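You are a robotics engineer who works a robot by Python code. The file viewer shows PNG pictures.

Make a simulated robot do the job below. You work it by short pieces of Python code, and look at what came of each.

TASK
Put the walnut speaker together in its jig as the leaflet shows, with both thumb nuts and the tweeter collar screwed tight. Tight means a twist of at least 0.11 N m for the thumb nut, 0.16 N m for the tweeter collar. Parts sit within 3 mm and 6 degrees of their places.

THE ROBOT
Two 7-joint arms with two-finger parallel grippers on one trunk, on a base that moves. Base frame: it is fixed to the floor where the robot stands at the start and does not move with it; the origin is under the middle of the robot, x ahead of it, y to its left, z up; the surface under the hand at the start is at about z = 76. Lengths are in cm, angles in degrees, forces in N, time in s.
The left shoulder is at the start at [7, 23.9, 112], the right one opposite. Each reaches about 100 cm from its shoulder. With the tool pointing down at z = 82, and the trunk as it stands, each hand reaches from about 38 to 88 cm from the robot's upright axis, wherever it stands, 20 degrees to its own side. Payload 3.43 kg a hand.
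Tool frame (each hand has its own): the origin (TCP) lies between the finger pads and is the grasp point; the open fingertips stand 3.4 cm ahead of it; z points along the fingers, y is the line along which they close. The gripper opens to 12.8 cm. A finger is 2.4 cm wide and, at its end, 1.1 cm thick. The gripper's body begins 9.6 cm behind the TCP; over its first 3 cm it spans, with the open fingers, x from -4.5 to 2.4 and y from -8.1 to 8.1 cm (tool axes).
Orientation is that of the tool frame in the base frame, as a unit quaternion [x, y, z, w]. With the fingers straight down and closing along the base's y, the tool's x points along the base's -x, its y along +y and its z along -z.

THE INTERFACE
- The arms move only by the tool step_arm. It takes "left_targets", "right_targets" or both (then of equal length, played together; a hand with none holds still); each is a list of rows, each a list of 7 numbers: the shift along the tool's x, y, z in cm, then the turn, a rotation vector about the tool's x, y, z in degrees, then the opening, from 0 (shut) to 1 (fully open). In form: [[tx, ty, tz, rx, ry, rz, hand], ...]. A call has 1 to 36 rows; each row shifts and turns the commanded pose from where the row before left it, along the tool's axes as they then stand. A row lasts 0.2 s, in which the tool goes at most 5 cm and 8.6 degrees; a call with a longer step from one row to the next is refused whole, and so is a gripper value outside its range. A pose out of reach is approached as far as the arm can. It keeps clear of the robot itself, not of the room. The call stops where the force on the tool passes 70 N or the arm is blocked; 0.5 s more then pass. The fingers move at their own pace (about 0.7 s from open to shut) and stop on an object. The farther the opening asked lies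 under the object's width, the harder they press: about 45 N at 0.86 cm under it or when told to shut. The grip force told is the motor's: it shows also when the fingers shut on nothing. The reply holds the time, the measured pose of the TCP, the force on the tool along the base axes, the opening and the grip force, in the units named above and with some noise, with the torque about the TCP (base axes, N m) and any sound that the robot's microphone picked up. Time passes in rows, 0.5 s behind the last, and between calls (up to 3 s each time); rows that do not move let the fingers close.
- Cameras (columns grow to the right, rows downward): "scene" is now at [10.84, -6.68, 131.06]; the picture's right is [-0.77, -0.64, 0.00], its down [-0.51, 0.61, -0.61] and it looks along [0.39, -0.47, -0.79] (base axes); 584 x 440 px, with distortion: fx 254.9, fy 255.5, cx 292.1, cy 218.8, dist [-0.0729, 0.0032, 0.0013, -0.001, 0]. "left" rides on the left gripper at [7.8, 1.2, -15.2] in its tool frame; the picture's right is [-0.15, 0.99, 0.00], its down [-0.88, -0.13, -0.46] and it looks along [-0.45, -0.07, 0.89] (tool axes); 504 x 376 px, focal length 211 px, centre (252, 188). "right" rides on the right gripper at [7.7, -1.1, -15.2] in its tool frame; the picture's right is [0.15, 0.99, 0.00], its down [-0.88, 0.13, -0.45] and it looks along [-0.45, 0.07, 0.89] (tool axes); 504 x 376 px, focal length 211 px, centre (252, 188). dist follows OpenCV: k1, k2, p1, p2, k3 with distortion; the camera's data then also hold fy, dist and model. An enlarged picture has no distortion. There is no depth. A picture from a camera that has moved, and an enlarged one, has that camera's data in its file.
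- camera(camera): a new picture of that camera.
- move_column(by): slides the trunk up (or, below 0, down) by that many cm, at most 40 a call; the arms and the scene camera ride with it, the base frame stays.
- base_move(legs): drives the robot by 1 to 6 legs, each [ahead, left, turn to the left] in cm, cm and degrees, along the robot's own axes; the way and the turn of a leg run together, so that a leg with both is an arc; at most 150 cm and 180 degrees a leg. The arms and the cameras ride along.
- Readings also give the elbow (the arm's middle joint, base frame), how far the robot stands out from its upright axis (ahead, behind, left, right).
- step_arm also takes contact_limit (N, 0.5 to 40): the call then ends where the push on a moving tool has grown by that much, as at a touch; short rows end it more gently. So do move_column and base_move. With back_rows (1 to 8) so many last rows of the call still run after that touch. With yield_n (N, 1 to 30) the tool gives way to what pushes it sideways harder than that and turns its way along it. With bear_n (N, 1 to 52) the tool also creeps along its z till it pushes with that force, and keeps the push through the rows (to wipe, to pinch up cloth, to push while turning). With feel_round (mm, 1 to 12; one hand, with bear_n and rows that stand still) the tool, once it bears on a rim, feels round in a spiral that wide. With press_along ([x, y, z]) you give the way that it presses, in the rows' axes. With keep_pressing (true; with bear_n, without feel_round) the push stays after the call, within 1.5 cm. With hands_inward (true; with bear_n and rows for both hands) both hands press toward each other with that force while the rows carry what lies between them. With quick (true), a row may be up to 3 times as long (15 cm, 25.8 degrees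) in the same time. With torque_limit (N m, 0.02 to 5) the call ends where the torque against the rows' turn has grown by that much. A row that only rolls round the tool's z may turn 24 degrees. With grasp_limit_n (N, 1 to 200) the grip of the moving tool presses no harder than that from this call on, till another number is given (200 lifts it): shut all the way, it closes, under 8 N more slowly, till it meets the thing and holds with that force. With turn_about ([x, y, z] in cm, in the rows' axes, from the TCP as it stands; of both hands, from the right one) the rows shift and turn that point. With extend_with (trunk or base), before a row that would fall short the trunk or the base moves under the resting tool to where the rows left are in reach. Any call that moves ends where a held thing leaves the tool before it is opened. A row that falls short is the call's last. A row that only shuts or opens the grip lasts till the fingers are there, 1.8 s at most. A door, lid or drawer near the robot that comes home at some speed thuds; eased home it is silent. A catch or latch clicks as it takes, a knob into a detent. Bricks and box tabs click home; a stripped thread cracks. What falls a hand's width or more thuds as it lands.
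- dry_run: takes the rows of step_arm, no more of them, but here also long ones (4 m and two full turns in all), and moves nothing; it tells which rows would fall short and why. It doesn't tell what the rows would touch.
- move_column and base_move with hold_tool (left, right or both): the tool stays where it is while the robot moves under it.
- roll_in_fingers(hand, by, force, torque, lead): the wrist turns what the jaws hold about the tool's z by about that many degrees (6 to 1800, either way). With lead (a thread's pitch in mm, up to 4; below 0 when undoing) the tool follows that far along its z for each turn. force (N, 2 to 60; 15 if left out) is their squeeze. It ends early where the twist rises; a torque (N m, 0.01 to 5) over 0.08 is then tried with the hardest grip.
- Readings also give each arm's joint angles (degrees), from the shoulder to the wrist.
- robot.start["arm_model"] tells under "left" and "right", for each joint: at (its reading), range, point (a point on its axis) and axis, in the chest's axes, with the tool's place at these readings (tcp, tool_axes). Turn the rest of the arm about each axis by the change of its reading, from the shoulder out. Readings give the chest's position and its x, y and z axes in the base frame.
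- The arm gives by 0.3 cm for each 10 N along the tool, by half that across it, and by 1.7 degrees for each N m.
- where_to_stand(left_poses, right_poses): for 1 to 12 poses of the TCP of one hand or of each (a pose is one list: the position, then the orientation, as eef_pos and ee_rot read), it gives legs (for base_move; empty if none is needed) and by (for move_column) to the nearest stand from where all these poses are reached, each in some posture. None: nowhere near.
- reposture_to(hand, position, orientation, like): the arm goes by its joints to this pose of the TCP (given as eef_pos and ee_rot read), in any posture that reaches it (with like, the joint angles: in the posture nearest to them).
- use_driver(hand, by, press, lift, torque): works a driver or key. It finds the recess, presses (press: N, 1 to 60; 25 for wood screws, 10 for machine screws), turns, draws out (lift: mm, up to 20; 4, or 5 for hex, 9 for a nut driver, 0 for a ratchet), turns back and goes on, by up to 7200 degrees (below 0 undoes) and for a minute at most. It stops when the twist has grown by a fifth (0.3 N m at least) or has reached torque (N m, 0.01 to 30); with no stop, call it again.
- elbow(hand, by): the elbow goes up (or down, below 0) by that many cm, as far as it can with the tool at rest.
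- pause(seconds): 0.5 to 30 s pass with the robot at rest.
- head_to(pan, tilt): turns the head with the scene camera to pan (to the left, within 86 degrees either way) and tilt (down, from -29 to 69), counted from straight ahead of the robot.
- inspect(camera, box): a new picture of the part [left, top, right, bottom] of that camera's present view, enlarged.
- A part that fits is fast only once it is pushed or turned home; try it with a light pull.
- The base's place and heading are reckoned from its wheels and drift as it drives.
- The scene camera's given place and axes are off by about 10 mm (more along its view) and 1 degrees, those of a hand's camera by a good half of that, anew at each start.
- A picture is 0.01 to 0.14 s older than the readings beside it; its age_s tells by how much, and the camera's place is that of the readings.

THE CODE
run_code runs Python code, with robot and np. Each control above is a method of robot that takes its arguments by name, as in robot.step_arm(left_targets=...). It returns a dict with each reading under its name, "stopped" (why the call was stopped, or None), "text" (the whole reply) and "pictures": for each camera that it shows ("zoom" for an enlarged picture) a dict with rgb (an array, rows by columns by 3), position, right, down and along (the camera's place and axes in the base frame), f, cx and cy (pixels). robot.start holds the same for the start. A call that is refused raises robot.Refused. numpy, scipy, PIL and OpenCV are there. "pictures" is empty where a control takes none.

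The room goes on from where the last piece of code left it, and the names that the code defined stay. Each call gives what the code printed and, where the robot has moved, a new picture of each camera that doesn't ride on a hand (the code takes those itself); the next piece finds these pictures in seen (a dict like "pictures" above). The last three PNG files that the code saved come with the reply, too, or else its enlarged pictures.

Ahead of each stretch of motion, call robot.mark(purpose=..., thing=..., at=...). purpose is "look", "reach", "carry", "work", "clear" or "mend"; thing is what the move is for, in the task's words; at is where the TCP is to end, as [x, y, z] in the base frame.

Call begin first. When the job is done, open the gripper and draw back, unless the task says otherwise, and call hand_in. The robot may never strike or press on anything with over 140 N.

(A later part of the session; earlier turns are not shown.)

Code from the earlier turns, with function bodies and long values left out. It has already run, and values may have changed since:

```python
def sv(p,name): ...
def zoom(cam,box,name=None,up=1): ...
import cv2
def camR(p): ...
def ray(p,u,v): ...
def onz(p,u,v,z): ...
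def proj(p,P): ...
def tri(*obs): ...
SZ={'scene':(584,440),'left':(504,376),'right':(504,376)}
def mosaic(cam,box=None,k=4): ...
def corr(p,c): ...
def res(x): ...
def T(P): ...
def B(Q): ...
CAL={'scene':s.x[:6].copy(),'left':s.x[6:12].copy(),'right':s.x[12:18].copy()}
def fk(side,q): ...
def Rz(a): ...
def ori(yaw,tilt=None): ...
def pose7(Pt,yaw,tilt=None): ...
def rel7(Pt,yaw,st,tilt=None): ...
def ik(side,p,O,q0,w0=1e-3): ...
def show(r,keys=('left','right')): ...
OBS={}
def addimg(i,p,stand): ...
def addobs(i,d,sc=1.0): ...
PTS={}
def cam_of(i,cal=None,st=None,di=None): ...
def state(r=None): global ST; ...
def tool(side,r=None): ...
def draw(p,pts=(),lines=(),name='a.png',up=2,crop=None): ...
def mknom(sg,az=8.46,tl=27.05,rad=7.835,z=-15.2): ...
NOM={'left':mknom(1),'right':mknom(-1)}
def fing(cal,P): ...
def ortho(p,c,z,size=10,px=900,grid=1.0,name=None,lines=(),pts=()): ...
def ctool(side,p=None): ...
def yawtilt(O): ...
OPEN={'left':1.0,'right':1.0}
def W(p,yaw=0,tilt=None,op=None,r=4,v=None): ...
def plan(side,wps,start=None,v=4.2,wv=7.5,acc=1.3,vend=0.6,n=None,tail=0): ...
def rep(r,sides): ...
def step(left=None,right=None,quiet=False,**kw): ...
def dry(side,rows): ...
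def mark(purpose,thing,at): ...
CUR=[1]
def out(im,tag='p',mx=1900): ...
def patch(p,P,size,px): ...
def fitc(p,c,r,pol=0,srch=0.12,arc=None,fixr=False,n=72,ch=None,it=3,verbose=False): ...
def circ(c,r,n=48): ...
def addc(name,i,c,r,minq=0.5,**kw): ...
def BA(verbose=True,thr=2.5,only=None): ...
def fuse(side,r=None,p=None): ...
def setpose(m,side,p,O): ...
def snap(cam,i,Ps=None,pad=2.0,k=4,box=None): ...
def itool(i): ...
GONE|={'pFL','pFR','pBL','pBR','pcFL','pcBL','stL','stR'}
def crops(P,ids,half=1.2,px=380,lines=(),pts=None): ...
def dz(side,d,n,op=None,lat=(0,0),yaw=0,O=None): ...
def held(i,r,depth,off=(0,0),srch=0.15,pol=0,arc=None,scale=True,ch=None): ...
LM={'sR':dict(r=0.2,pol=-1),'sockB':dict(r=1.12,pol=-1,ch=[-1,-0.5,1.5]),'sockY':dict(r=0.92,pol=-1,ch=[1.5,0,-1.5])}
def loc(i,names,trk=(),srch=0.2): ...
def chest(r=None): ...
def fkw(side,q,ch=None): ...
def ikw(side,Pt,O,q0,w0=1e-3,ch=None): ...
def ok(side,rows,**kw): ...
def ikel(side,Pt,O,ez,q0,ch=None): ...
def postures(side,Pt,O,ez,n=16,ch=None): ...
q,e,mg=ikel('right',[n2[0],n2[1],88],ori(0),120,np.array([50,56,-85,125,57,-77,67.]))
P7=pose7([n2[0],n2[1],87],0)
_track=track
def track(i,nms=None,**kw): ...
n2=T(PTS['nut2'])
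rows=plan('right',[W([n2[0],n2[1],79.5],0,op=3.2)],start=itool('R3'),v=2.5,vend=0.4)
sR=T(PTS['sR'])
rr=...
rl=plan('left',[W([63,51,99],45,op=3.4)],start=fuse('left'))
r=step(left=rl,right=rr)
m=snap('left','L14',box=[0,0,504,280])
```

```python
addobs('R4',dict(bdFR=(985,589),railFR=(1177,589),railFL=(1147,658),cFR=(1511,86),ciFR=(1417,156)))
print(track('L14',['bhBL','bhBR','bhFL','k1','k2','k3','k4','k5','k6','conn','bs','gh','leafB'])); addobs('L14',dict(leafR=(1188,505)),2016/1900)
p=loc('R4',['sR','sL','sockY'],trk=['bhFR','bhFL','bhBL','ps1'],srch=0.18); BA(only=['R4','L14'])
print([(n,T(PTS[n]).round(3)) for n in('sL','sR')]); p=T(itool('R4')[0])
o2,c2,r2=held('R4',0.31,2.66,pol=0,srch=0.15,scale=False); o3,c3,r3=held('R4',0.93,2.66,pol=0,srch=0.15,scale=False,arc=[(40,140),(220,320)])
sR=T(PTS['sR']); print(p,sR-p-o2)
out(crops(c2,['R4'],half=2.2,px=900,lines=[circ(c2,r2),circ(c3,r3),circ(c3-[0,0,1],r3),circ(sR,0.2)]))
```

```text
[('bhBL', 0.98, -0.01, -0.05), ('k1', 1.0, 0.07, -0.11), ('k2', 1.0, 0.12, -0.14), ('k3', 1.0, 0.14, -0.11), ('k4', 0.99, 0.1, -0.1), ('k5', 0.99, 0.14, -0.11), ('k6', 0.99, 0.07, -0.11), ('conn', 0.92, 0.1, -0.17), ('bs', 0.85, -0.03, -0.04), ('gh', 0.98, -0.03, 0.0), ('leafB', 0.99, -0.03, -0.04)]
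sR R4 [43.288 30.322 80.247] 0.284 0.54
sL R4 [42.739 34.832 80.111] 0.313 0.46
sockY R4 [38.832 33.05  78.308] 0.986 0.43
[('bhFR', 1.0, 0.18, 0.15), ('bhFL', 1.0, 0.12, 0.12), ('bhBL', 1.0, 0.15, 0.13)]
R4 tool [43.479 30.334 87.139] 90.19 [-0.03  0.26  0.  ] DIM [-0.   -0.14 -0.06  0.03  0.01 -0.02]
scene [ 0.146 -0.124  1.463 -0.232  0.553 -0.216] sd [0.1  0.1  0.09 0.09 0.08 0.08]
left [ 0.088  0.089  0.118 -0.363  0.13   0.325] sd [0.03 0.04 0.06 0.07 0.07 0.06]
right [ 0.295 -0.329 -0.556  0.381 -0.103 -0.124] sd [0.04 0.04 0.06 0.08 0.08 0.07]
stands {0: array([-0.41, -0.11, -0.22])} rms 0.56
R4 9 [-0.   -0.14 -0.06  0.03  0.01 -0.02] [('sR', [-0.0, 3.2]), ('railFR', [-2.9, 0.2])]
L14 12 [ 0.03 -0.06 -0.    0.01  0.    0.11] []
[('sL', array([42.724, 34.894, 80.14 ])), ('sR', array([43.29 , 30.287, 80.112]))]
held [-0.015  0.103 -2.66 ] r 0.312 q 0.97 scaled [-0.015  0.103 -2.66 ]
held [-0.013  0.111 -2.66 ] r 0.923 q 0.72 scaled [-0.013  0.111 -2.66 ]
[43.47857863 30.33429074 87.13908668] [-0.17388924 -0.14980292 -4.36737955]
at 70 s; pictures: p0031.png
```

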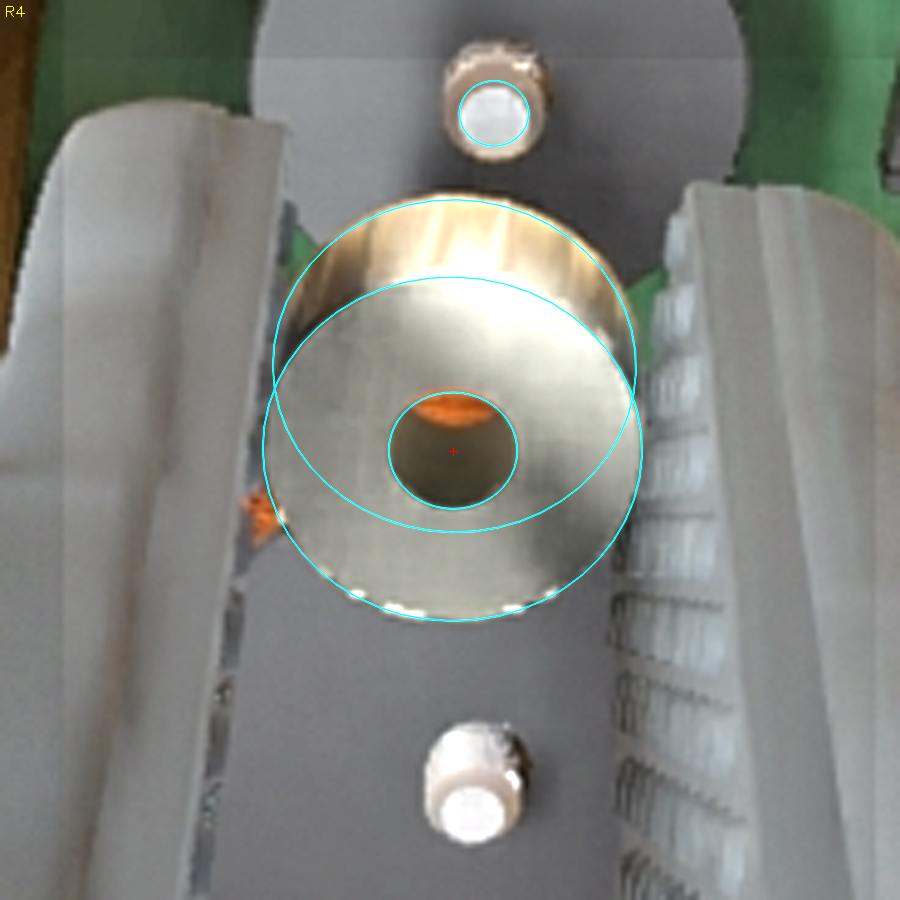

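```python
OBS['sR']['R4']=tuple(proj(cam_of('R4'),B(fitc(cam_of('R4'),sR,0.19,srch=0.06,pol=-1)[0]))[0]); OBS['sL']['R4']=tuple(proj(cam_of('R4'),B(fitc(cam_of('R4'),T(PTS['sL']),0.19,srch=0.06,pol=-1)[0]))[0])
BA(only=['R4']); p=T(itool('R4')[0]); sR=T(PTS['sR']); d=sR-p-o2; print(d)
r=step(right=dz('right',2.9,4,lat=d[:2],O=itool('R4')[1]))
m=snap('right','R5',box=[60,0,440,230]); out(m)
print(track('R5',['bhFR','bhFL','bhBL','railFR','railFL','bdFR'],size=0.9)); p=loc('R5',['sL'],srch=0.08); print(T(PTS['sR'])-p-o2)
```

```text
scene [ 0.145 -0.134  1.464 -0.24   0.555 -0.214] sd [0.1  0.1  0.09 0.09 0.08 0.08]
left [ 0.087  0.088  0.117 -0.371  0.133  0.32 ] sd [0.03 0.04 0.06 0.07 0.07 0.06]
right [ 0.298 -0.324 -0.552  0.396 -0.11  -0.123] sd [0.04 0.04 0.06 0.08 0.08 0.07]
stands {0: array([-0.41, -0.12, -0.22])} rms 0.55
R4 10 [ 0.   -0.14 -0.05  0.05  0.   -0.02] [('railFR', [-2.9, 0.7])]
[-0.1790972  -0.15591111 -4.22337933]
t 70.8 stopped: None ["right joints allow a turn about the tool's z of: [190.0, -210.0]"] chest z 135.65
  right [43.26 30.45 84.31] yaw 90.10 tilt [-0.13 -0.29] eef [43.25 30.17 84.12] F [-0.6 -0.1 -1.2] M [-0.03 -0.03 -0.02] op 1.79 g 17.3 q [56, 9, -101, 110, 53, -88, 14] elb [ 49.  -3. 112.]
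[('bhFR', 1.0, 0.1, 0.03), ('bhFL', 1.0, 0.08, 0.04), ('railFR', 0.98, 0.08, 0.04), ('railFL', 0.97, 0.11, 0.02), ('bdFR', 0.98, 0.06, 0.07)]
sL R5 [42.709 34.908 80.16 ] 0.282 0.58
R5 tool [43.245 30.234 84.223] 90.12 [-0.18 -0.23  0.  ] DIM [ 0.02 -0.07 -0.04 -0.02 -0.02  0.02]
[ 0.04565714 -0.05864699 -1.31239009]
at 71 s; pictures: scene, p0032.png
```

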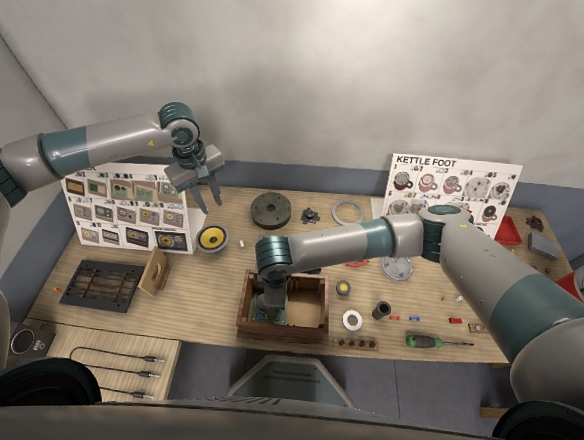

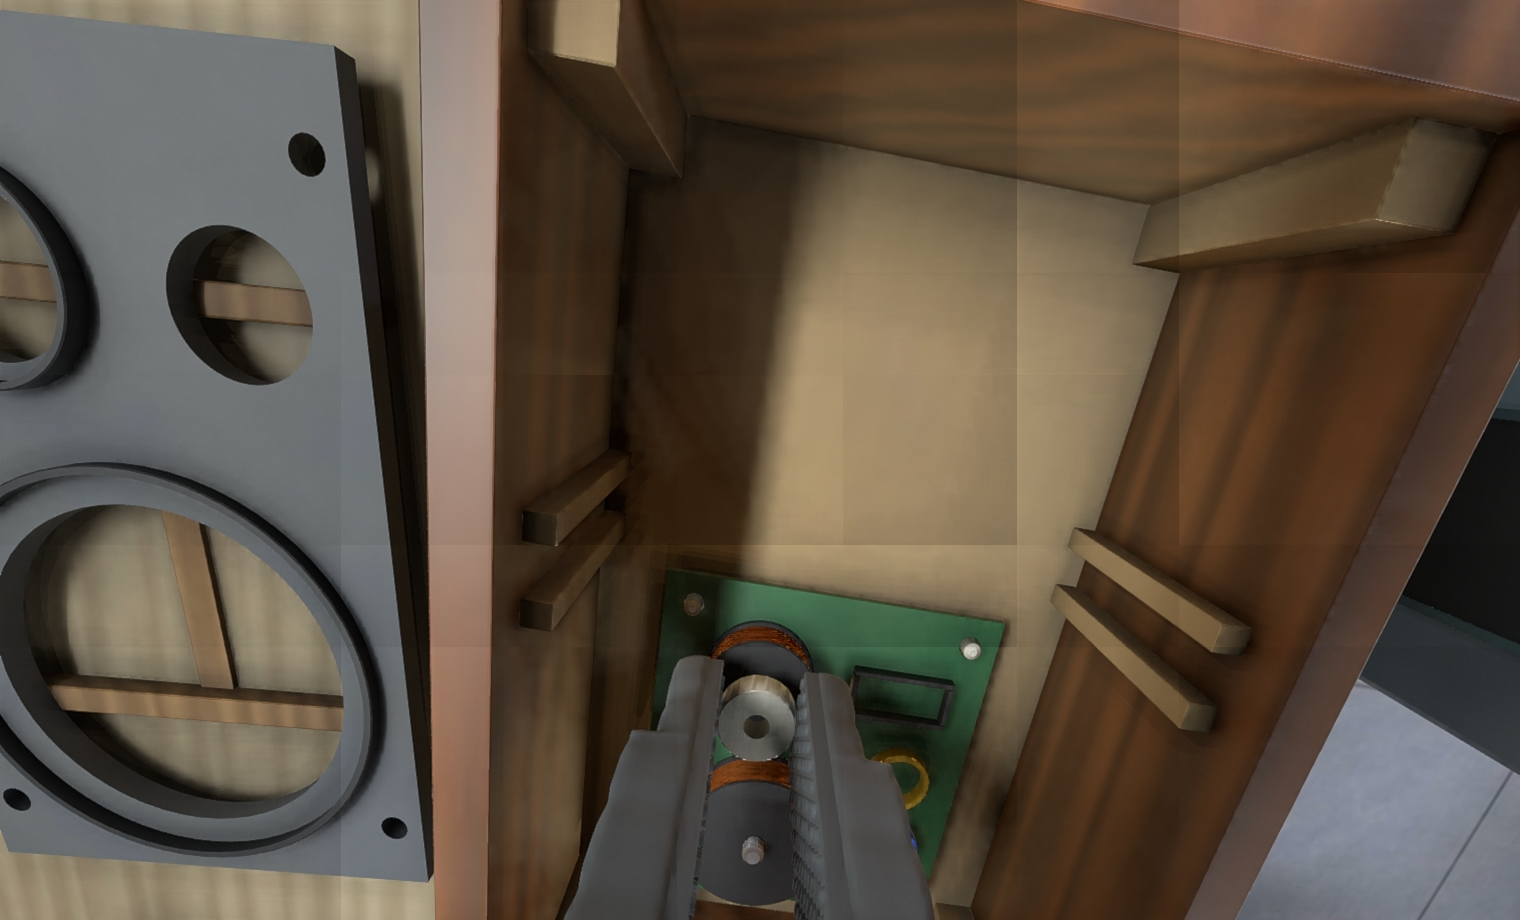

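```python
OBS['sL'].pop('R5',None)
mark('work','thumb nut',[sR[0],sR[1],83.2])
r=step(right=dz('right',0.2,1,lat=(0.04,-0.06))+dz('right',0.9,6),contact_limit=3)
m=snap('right','R6',box=[60,0,440,230]); print(track('R6',['bhFR','bhFL','bhBL','railFR','railFL','bdFR'],size=0.9)); p=loc('R6',[]); print(T(PTS['sR'])-p-o2)
o2b,c2,r2=held('R6',0.31,2.66,pol=0,srch=0.15,scale=False)
out(crops(c2,['R6'],half=2.2,px=700,lines=[circ(c2,r2),circ(T(PTS['sR']),0.2)]))
```

```text
t 72.3 stopped: stopped in row 5 (right hand): the force on the tool changed by as much as was asked; the commanded pose now lies on the row's line, as far along as the tool got ["right joints allow a turn about the tool's z of: [190.0, -210.0]", "stopped in row 5 (right hand): the force on the tool changed by as much as was asked; the commanded pose now lies on the row's line, as far along as the tool got"] chest z 135.65
  right [43.29 30.39 83.79] yaw 90.09 tilt [-0.08 -0.18] eef [43.15 30.24 83.77] F [1.1 0.7 1.2] M [ 0.04 -0.06  0.01] op 1.79 g 17.2 q [56, 9, -102, 110, 52, -87, 14] elb [ 48.  -3. 111.]
[('bhFR', 1.0, 0.13, 0.08), ('bhFL', 0.99, 0.1, 0.07), ('railFR', 0.99, 0.12, 0.04), ('railFL', 0.99, 0.15, 0.03), ('bdFR', 0.98, 0.11, 0.09)]
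R6 tool [43.204 30.188 83.795] 90.13 [-0.13 -0.16  0.  ] DIM [ 0.04 -0.09 -0.07  0.03 -0.02 -0.  ]
[ 0.08754667 -0.00418559 -0.88285386]
held [-1.00e-03  8.20e-02 -2.66e+00] r 0.315 q 0.99 scaled [-1.00e-03  8.20e-02 -2.66e+00]
at 72 s; pictures: scene, p0033.png
```

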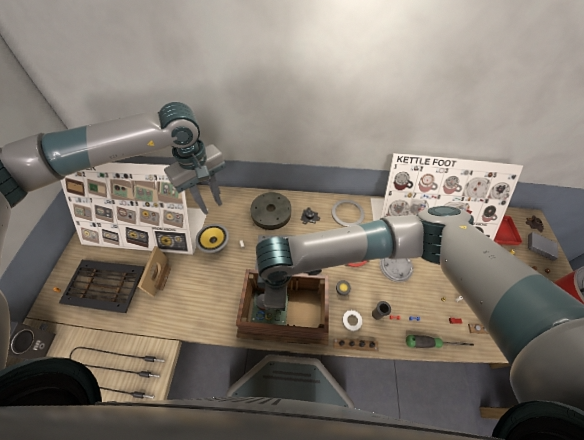

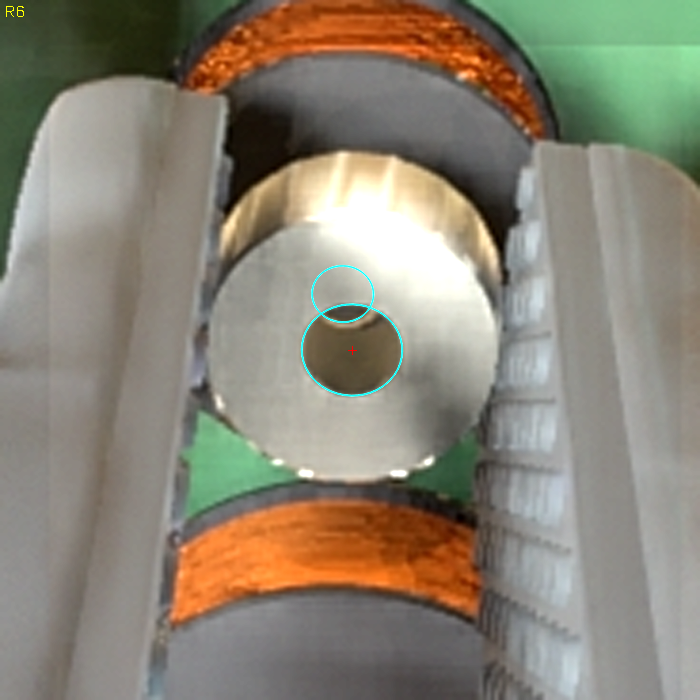

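```python
def rollrows(side,deg,per=15,z=0):
    n=int(np.ceil(abs(deg)/per)); return [[0,0,z/n,0,0,deg/n,OPEN[side]]]*n
z0=[[0,0,0,0,0,0,0.0]]
try: r=step(right=z0*2+rollrows('right',180),bear_n=4,turn_about=[-0.08,0,3.2])
except robot.Refused as e:
    print('refused',e); r=step(right=z0*2+rollrows('right',180,8.4),bear_n=4,turn_about=[-0.08,0,3.2])
m=snap('right','R7',box=[60,0,440,230]); out(m)
o2b,c2,r2=held('R7',0.31,2.66,pol=0,srch=0.15,scale=False)
out(crops(c2,['R7'],half=2.2,px=700,lines=[circ(c2,r2),circ(T(PTS['sR']),0.2)]))
```

```text
t 75.7 stopped: None ["right joints allow a turn about the tool's z of: [10.0, -360.0]"] chest z 135.64
  right [43.28 30.32 83.53] yaw -89.62 tilt [-0.47 -0.18] eef [43.13 30.31 83.42] F [ 0.8 -0.8  4.9] M [-0.02 -0.01  0.01] op 1.79 g 17.5 q [16, 1, -56, 109, 15, -117, 151] elb [27.  3. 95.]
held [ 0.02  -0.111 -2.66 ] r 0.314 q 0.96 scaled [ 0.02  -0.111 -2.66 ]
at 76 s; pictures: scene, p0034.png, p0035.png
```

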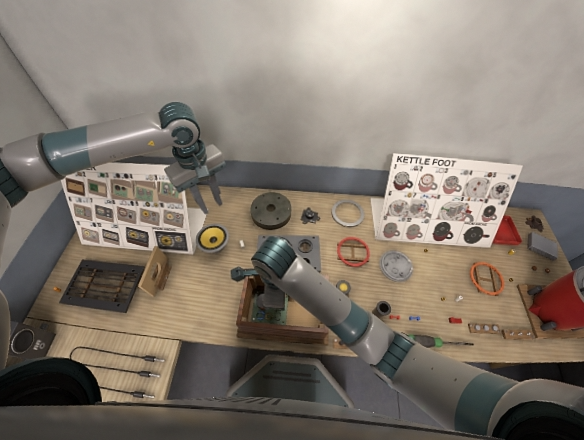

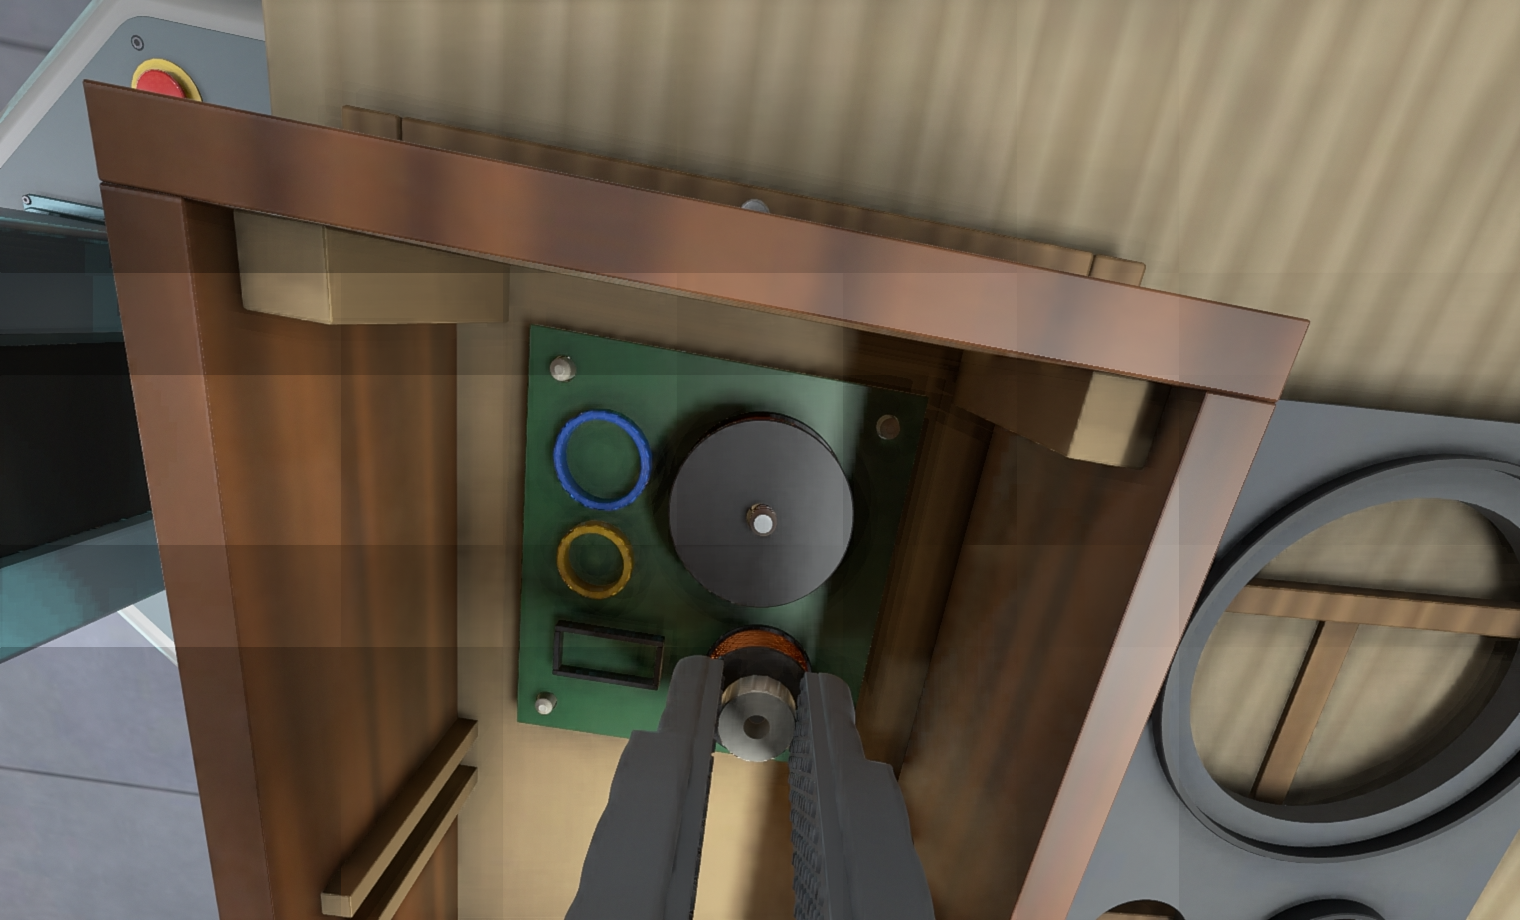

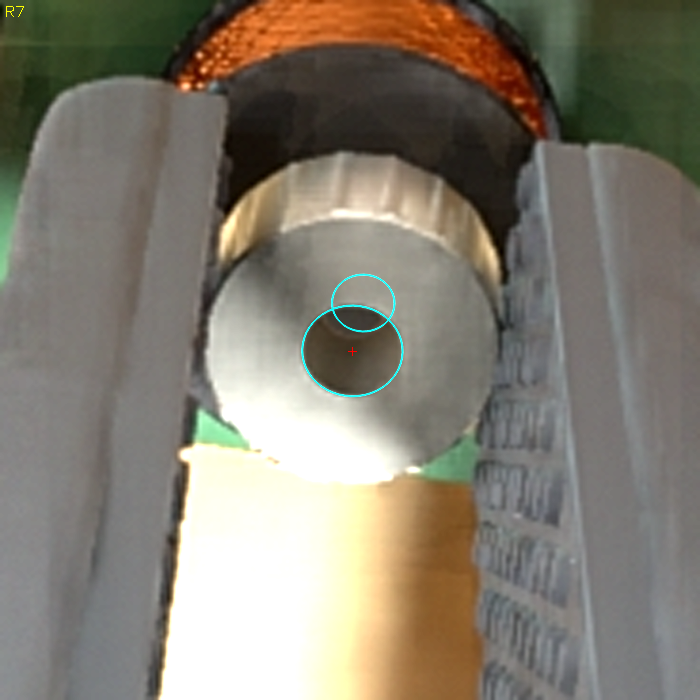

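```python
addobs('R7',dict(cFL=(84,80),cBL=(1310,321),bdFR=(517,721),railFR=(337,905),ciBL=(1205,392),ciFL=(184,197)))
addc('sL','R7',T(PTS['sL']),0.2,srch=0.15,pol=-1); addc('sockB','R7',T(PTS['sockB']),**LM['sockB'],srch=0.18); addc('sockY','R7',T(PTS['sockY']),**LM['sockY'],srch=0.18)
BA(only=['R4','R5','R6','R7']); p=T(itool('R7')[0]); print(p,yawtilt(itool('R7')[1]),T(PTS['sR']),T(PTS['sL']))
o2b,c2,r2=held('R7',0.31,2.66,pol=0,srch=0.15,scale=False); print(c2)
print(fitc(cam_of('R7'),[42.73,34.9,79.55],2.1,pol=0))
```

```text
sL R7 [42.677 34.817 80.167] 0.202 1.0
sockB R7 [38.779 35.265 78.316] 1.116 0.97
sockY R7 [38.744 32.854 78.305] 0.921 0.88
scene [ 0.14  -0.136  1.451 -0.237  0.559 -0.199] sd [0.09 0.1  0.09 0.08 0.08 0.08]
left [ 0.084  0.096  0.103 -0.364  0.14   0.345] sd [0.03 0.03 0.05 0.07 0.06 0.06]
right [ 0.322 -0.352 -0.586  0.359 -0.137 -0.128] sd [0.04 0.04 0.06 0.07 0.07 0.07]
stands {0: array([-0.4 , -0.11, -0.22])} rms 0.6
R4 10 [-0.01 -0.11 -0.03  0.05  0.01 -0.01] [('railFR', [-2.9, 0.7])]
R5 5 [ 0.03 -0.05 -0.02  0.   -0.02  0.01] []
R6 5 [ 0.04 -0.09 -0.08  0.03 -0.02  0.01] []
R7 9 [ 0.04 -0.07  0.02 -0.01  0.05 -0.08] [('railFR', [3.9, 58.4])]
[43.2542435  30.37779348 83.42879076] (np.float64(-89.57107854203052), array([-0.37868714, -0.18594272,  0.        ])) [43.27133296 30.28812349 80.24271659] [42.71798718 34.89923581 80.18425297]
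held [ 0.024 -0.106 -2.66 ] r 0.315 q 0.96 scaled [ 0.024 -0.106 -2.66 ]
[43.27822368 30.27192917 80.76879076]
(array([42.67059044, 34.87404368, 79.55      ]), np.float64(2.0715790100242817), 0.9583333333333334)
at 76 s; pictures: none, as the robot has not moved
```

```python
OBS['railFL']['R7']=OBS['railFR'].pop('R7'); BA(verbose=False)
p,O=itool('R7'); sR=T(PTS['sR'])
rows=[[0,0,0,0,0,0,2.7/12.8]]+dz('right',-0.1,1,op=2.7,lat=(sR-T(p))[:2],O=O); OPEN['right']=2.7/12.8
r=step(right=rows+rollrows('right',-180,20))
r=robot.roll_in_fingers(hand='right',by=1500,force=15,torque=0.17,lead=1.0); OPEN['right']=r['right_opening']/12.8; rep(r,['right'])
m=snap('right','R8',box=[60,0,440,230]); out(m)
```

```text
t 78.8 stopped: None ["right joints allow a turn about the tool's z of: [190.0, -210.0]"] chest z 135.55
  right [43.21 30.38 83.58] yaw 90.07 tilt [-0.33 -0.24] eef [43.19 30.15 83.46] F [-0.5 -0.6 -0.1] M [ 0.03 -0.01  0.02] op 2.74 g 0.1 q [59, 8, -105, 109, 54, -84, 16] elb [ 50.  -2. 113.]
t 142.8 stopped: None ['fingers rolled: 546.0', 'strokes: 10'] chest z 135.55
  right [43.15 30.19 83.14] yaw -113.95 tilt [ 0.73 -0.23] eef [43.3  30.21 83.13] F [ 0.2  0.2 -0.9] M [-0.02 -0.01 -0.02] op 2.95 g 0.0 q [14, 1, -55, 110, 14, -116, 173] elb [26.  3. 94.]
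at 143 s; pictures: scene, p0036.png
```

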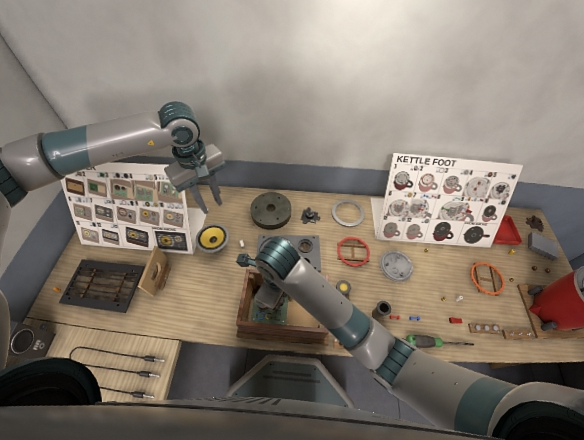

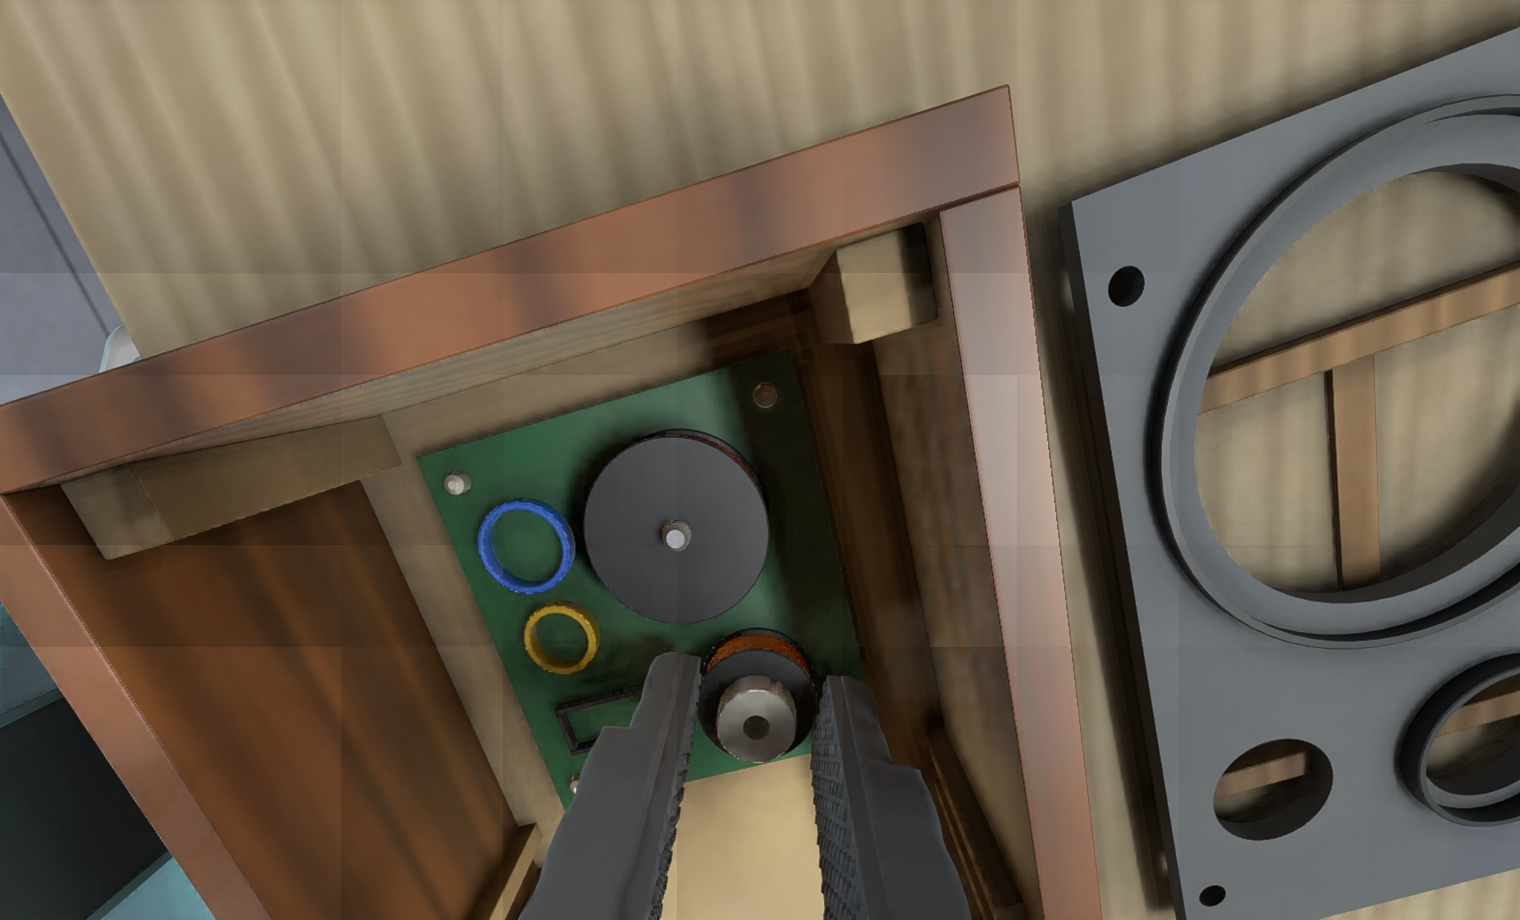

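```python
print(r['text']); print([k for k in r])
addobs('R8',dict(cBL=(1009,85),ciBL=(940,211)))
print(track('R8',['bhFL','bhFR']))
p=loc('R8',['sL','sockB','sockY'],srch=0.15)
c8=cam_of('R8'); sR=T(PTS['sR'])
cc,rr,qq=fitc(c8,[sR[0],sR[1],80.5],0.31,srch=0.15); o=T(c8['position']); d=cc-o; t=(sR[:2]-o[:2])@d[:2]/(d[:2]@d[:2]); print(cc,rr,qq,o+d*t)
print(fitc(c8,[sR[0],sR[1],79.5],1.5,srch=0.12))
m6=snap('right',None,box=[215,140,290,200],k=6); out(cv2.resize(m6['rgb'],None,fx=2,fy=2,interpolation=cv2.INTER_CUBIC))
```

```text
clock: 142.8
left_eef_pos: [76.32, -27.21, 99.32]
left_ee_rot: [0.116, 0.993, -0.003, 0.0]
left_force: [0.2, 0.3, -0.5]
left_mean force: [0.22, 0.08, -0.14]
left_torque: [-0.02, -0.02, -0.03]
left_opening: 3.41
left_grasp_force: 0.1
left_joint angles: [70.5, 48.7, -82.9, 109.5, -105.0, 86.8, -73.6]
left_elbow: [89.83, 3.75, 125.64]
right_eef_pos: [48.38, -21.14, 83.13]
right_ee_rot: [0.998, 0.067, 0.007, -0.002]
right_force: [0.3, -0.1, -0.9]
right_mean force: [0.1, 0.03, -0.16]
right_torque: [-0.02, 0.01, -0.02]
right_opening: 2.95
right_grasp_force: 0.0
right_joint angles: [14.5, 0.8, -54.6, 109.5, 13.9, -115.8, 173.0]
right_elbow: [16.31, -20.6, 94.47]
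trunk travel left (down, up): [-83.6, 10.4]
robot x, y, heading: [25.25, 7.79, -59.3]
stands out: [62.2, 29.9, 61.7, 31.1]
chest position: [25.49, 7.21, 135.55]
chest axes: [[0.5083, -0.8612, -0.0032], [0.8612, 0.5083, -0.0015], [0.0029, -0.002, 1.0]]
head pan, tilt: [5.0, 55.0]
fingers rolled: 546.0
strokes: 10
['stopped', 'text', 'clock', 'left_eef_pos', 'left_ee_rot', 'left_force', 'left_mean force', 'left_torque', 'left_opening', 'left_grasp_force', 'left_joint angles', 'left_elbow', 'right_eef_pos', 'right_ee_rot', 'right_force', 'right_mean force', 'right_torque', 'right_opening', 'right_grasp_force', 'right_joint angles', 'right_elbow', 'trunk travel left (down, up)', 'robot x, y, heading', 'stands out', 'chest position', 'chest axes', 'head pan, tilt', 'fingers rolled', 'strokes', 'pictures']
[('bhFL', 0.99, -0.02, 0.04)]
sL R8 [42.68  34.836 80.186] 0.2 1.0
sockB R8 [38.788 35.273 78.342] 1.113 0.97
sockY R8 [38.756 32.868 78.32 ] 0.918 0.99
R8 tool [43.248 30.245 83.124] -113.89 [ 0.75 -0.25  0.  ] DIM [-0.   -0.05 -0.01 -0.01  0.04  0.03]
[43.23204511 30.20382722 80.5       ] 0.31669538759446497 1.0 [43.2587931  30.28853453 80.69688149]
(array([43.27579027, 30.33136499, 79.5       ]), np.float64(1.505591560909882), 0.7361111111111112)
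at 143 s; pictures: p0037.png
```

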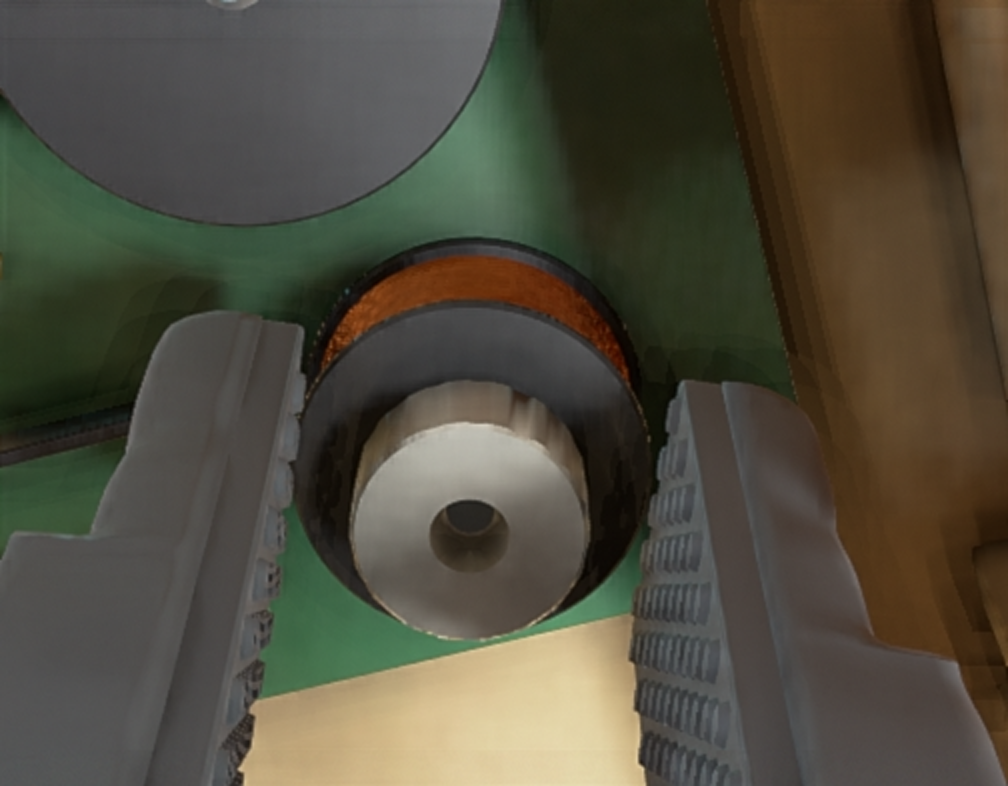

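```python
p,O=itool('R8'); OPEN['right']=2.8/12.8
rows=plan('right',[W([sR[0],sR[1],83.33],-105)],start=(p,O),wv=8)
r=step(right=rows+rollrows('right',-255,22))
r=step(right=[[0,0,0,0,0,0,0.0]],grasp_limit_n=16,quiet=True)
r=step(right=rollrows('right',200,14,z=0.055),torque_limit=0.08)
```

```text
t 146.6 stopped: None ["right joints allow a turn about the tool's z of: [250.0, -150.0]"] chest z 135.48
  right [43.28 30.31 83.39] yaw 149.97 tilt [ 0.04 -0.06] eef [43.22 30.26 83.35] F [-0.1 -0.6 -0.2] M [ 0.02 -0.03 -0.01] op 2.82 g 0.1 q [68, 5, -115, 109, 59, -74, -37] elb [ 52.  -0. 118.]
t 151.5 stopped: None ["right joints allow a turn about the tool's z of: [60.0, -350.0]"] chest z 135.63
  right [43.29 30.21 83.43] yaw -50.04 tilt [-0.05  0.08] eef [43.24 30.24 83.33] F [-0.8 -0.6  0.9] M [-0.04  0.11  0.  ] op 1.72 g 13.5 q [33, 9, -75, 109, 35, -106, 133] elb [ 37.  -2. 100.]
at 151 s; pictures: scene
```

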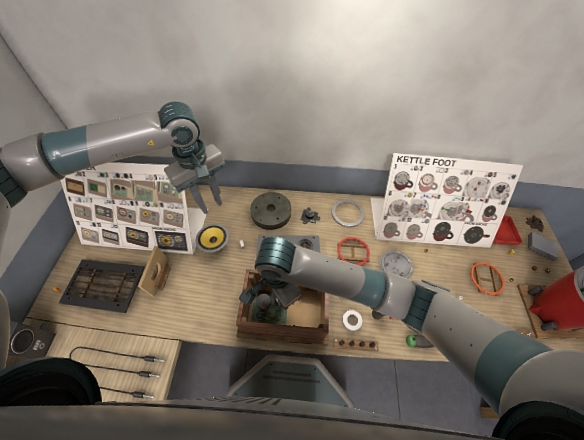

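```python
def studdepth(side):
    m6=snap(side,None,box=[215,140,290,200],k=6); return cv2.resize(m6['rgb'][120:350,130:370],None,fx=3,fy=3,interpolation=cv2.INTER_CUBIC)
def stroke(side,back,fwd,op,lead=0.1,per=14,lim=0.08,grip=16):
    OPEN[side]=op/12.8
    step(**{side:[[0,0,0,0,0,0,op/12.8]]+rollrows(side,-back,23)+[[0,0,0,0,0,0,0.0]]},grasp_limit_n=grip,quiet=True)
    return step(**{side:rollrows(side,fwd,per,z=lead*fwd/360)},torque_limit=lim)
ims=[studdepth('right')]
for k in range(2):
    r=stroke('right',230,230,2.8); ims.append(studdepth('right'))
    if r['stopped']: break
out(np.hstack(ims))
```

```text
t 159.1 stopped: stopped in row 17 (right hand): the torque grew by the amount asked; the commanded pose is now the measured one ["right joints allow a turn about the tool's z of: [80.0, -330.0]", 'stopped in row 17 (right hand): the torque grew by the amount asked; the commanded pose is now the measured one'] chest z 135.58
  right [43.45 30.39 83.34] yaw -22.19 tilt [0.01 0.1 ] eef [43.27 30.27 83.41] F [-1.1  0.7  0.3] M [-0.03 -0.01 -0.11] op 1.72 g 12.7 q [38, 10, -82, 109, 40, -102, 111] elb [ 40.  -3. 102.]
at 159 s; pictures: scene, p0038.png
```

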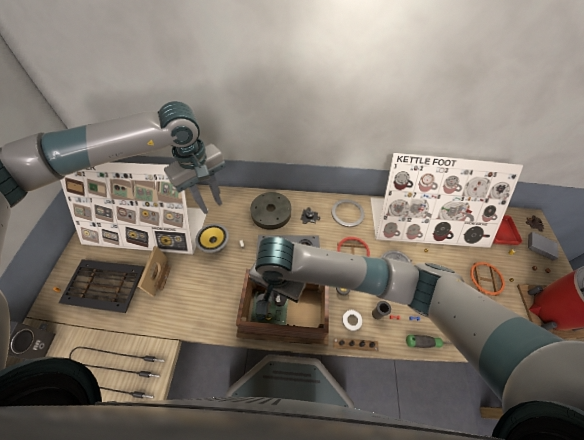

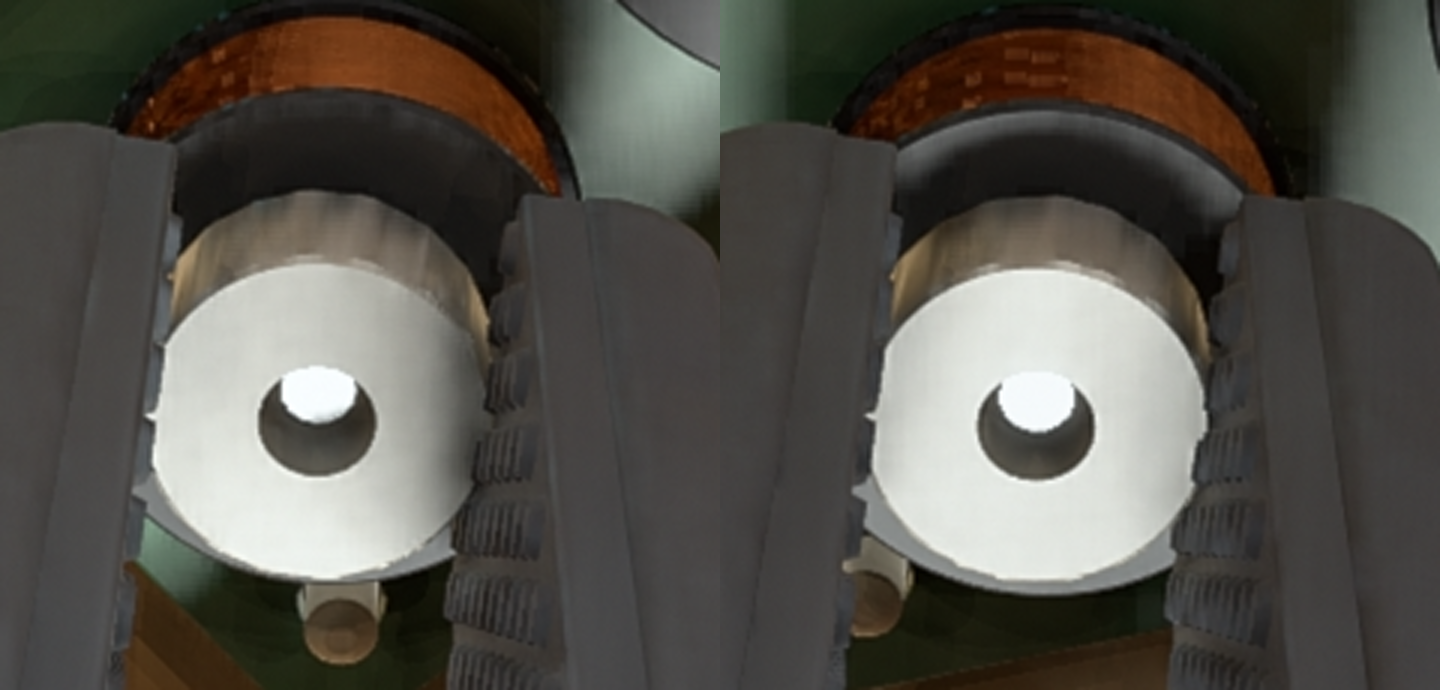

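```python
def tighten(side,goal,stepd=3,maxd=90,grip=40):
    tot=0
    while tot<maxd:
        r=step(**{side:[[0,0,0,0,0,stepd/2,0.0]]*2},grasp_limit_n=grip,quiet=True); tot+=stepd; mz=r[side+'_torque'][2]
        print(tot,'Mz',mz,'yaw',round(yawtilt(tool(side)[1])[0],1),'F',r[side+'_force'],'g',r[side+'_grasp_force'],[l for l in r['text'].split('\n') if 'heard' in l])
        if mz>=goal or r['stopped']: break
    return r
r=tighten('right',0.17,stepd=4,maxd=24)
```

```text
4 Mz 0.08 yaw -25.2 F [1.5, 0.0, -0.3] g 37.3 []
8 Mz 0.14 yaw -29.6 F [1.1, -0.5, 0.1] g 37.7 []
12 Mz 0.1 yaw -33.4 F [1.9, -1.6, 0.1] g 37.7 []
16 Mz 0.14 yaw -37.2 F [2.3, -0.4, 0.5] g 38.0 []
20 Mz 0.11 yaw -41.6 F [0.9, 0.0, -0.4] g 38.3 []
24 Mz 0.14 yaw -45.1 F [1.7, 0.2, -0.4] g 38.0 []
at 164 s; pictures: scene
```

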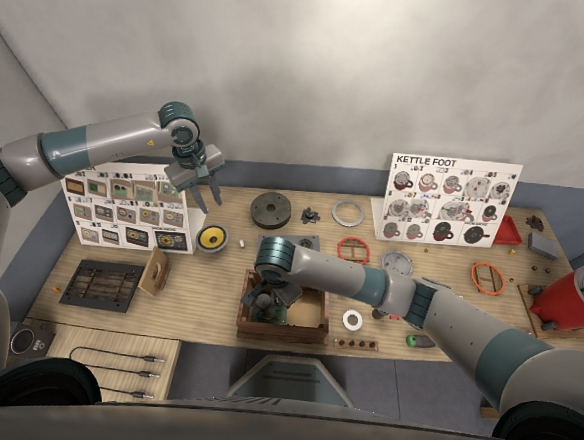

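```python
r=tighten('right',0.19,stepd=10,maxd=40); print(r['right_joint angles'])
```

```text
10 Mz 0.15 yaw -55.6 F [0.6, -0.3, 1.0] g 37.1 []
20 Mz 0.19 yaw -65.4 F [0.4, 0.9, 0.5] g 37.7 []
[29.2, 7.8, -71.3, 109.3, 32.0, -108.8, 144.6]
at 166 s; pictures: scene
```

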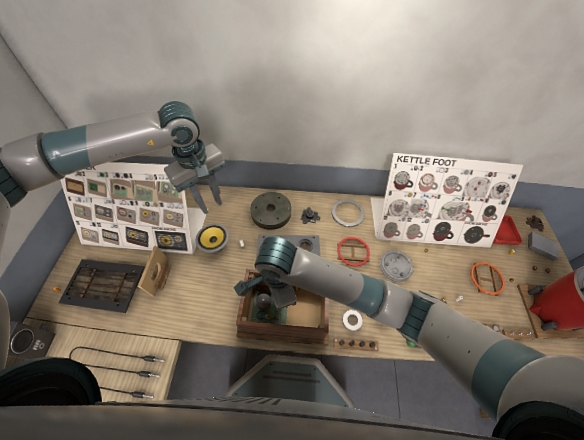

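```python
mark('clear','thumb nut',[55,-22,97])
r=step(right=[[0,0,0,0,0,0,3.2/12.8]],quiet=True)
p,O=fuse('right'); y0=yawtilt(O)[0]
rr=plan('right',[W([43.3,30.3,93],y0+15,r=3),W([49,5,96],-10,r=10),W([55,-22,97],10,op=3.6)],start=(p,O)); ok('right',rr)
r=step(right=rr)
HS={}
for sd in('left','right'):
    p,O=fuse(sd); sc=corr(robot.camera(camera='scene')['pictures']['scene'],CAL['scene']); u,v=proj(sc,p-O[:,2]*14)[0]
    z=zoom('scene',[int(u-73),int(max(v-65,0)),int(u+73),int(max(v-65,0)+110)]); HS[sd]=(corr(z,CAL['scene']),p,O)
def boxl(x0,x1,y0,y1,z0,z1):
    a=np.array([[x0,y0],[x1,y0],[x1,y1],[x0,y1],[x0,y0]]); L=[np.c_[a,np.full(5,z)] for z in(z0,z1)]
    return L+[np.array([[*q,z0],[*q,z1]]) for q in a[:4]]
def handlines(sd):
    sg=1 if sd=='left' else -1; n=NOM[sd]; Rm=camR(n)
    L=boxl(-2.4,2.4,-7,7,-9.6,-15)+[circ([0,0,z],3.8) for z in(-16,-19)]
    L+=[l@Rm.T+n['position'] for l in boxl(-1.6,1.6,-1.6,1.6,-3,0)]
    return L
for sd in('left','right'):
    c,p,O=HS[sd]; out(draw(c,lines=[l@O.T+p for l in handlines(sd)],pts=[p-O[:,2]*23.6],name=None,up=2))
```

```text
t 170.9 stopped: None ["right joints allow a turn about the tool's z of: [140.0, -200.0]"] chest z 135.54
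  right [ 54.71 -21.94  97.08] yaw 9.41 tilt [-0.19 -0.  ] eef [ 54.51 -22.11  97.04] F [ 0.9  0.1 -0.1] M [ 0.01 -0.01  0.  ] op 3.58 g 0.1 q [64, 74, -82, 111, 77, -77, 28] elb [ 26. -39. 129.]
Traceback (most recent call last):
  File "code61", line 9, in <module>
    z=zoom('scene',[int(u-73),int(max(v-65,0)),int(u+73),int(max(v-65,0)+110)]); HS[sd]=(corr(z,CAL['scene']),p,O)
  File "code2", line 2, in zoom
    r=robot.inspect(camera=cam,box=box); p=r['pictures']['zoom']
Refused: 590 is not a number from 0 to 584
at 171 s; pictures: scene, 621_zoom.png
```

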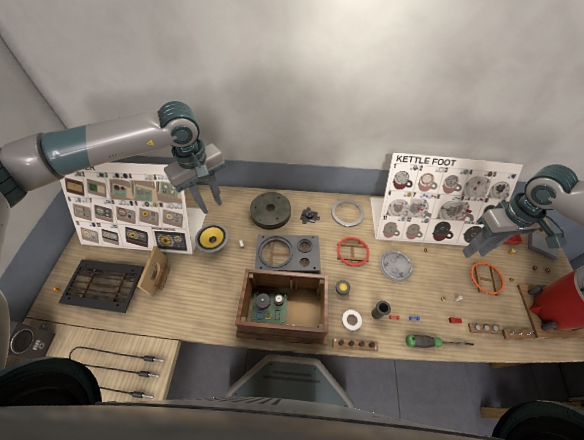

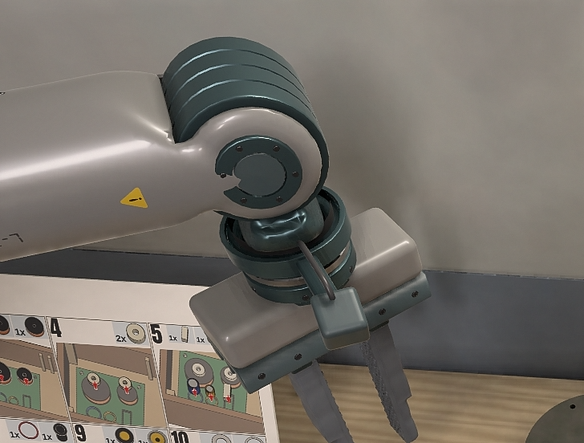

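```python
def zoomat(cam,P,w,h=None):
    Wd,H=SZ[cam]; h=h or w*H/Wd; c=corr(robot.camera(camera=cam)['pictures'][cam],CAL[cam]); u,v=proj(c,P)[0]
    x=int(np.clip(u-w/2,0,Wd-w)); y=int(np.clip(v-h/2,0,H-h-1)); z=zoom(cam,[x,y,x+int(w),y+int(h)]); z['cam']=cam; z['stand']=CUR[0]; return z
def boxl(x0,x1,y0,y1,z0,z1):
    a=np.array([[x0,y0],[x1,y0],[x1,y1],[x0,y1],[x0,y0]]); L=[np.c_[a,np.full(5,z)] for z in(z0,z1)]
    return L+[np.array([[*q,z0],[*q,z1]]) for q in a[:4]]
def handlines(sd):
    n=NOM[sd]; Rm=camR(n)
    L=boxl(-2.4,2.4,-6.8,6.8,-9.6,-14)+[circ([0,0,z],3.6) for z in(-15,-18)]
    return L+[l@Rm.T+n['position'] for l in boxl(-1.2,1.2,-1.2,1.2,-2.6,0)]
def wristlines(sd,rad=3.7,hw=3.7):
    q=ST[sd+'_joint angles']; t,Rm,pts=fkw(sd,q); p,O=fuse(sd); c=p-O[:,2]*23.6; f=pts[4]-pts[5]; f/=np.linalg.norm(f)
    ax=np.cross(f,O[:,2]); ax/=np.linalg.norm(ax); e2=np.cross(ax,f); a=np.linspace(0,2*np.pi,40)[:,None]
    L=[c+s_*hw*ax+rad*(np.cos(a)*f+np.sin(a)*e2) for s_ in(-1,1)]
    return L+[c+d*f+rad*(np.cos(a)*ax+np.sin(a)*e2) for d in(6,12)]
for sd in('left','right'):
    p,O=fuse(sd); c=cam_of(zoomat('scene',p-O[:,2]*14,170))
    out(draw(c,lines=[l@O.T+p for l in handlines(sd)]+[(l,(255,0,255)) for l in wristlines(sd)],pts=[p-O[:,2]*23.6],name=None,up=2))
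m=snap('right','R9',box=[0,0,504,280]); out(m)
```

```text
at 171 s; pictures: p0039.png, p0040.png, p0041.png
```

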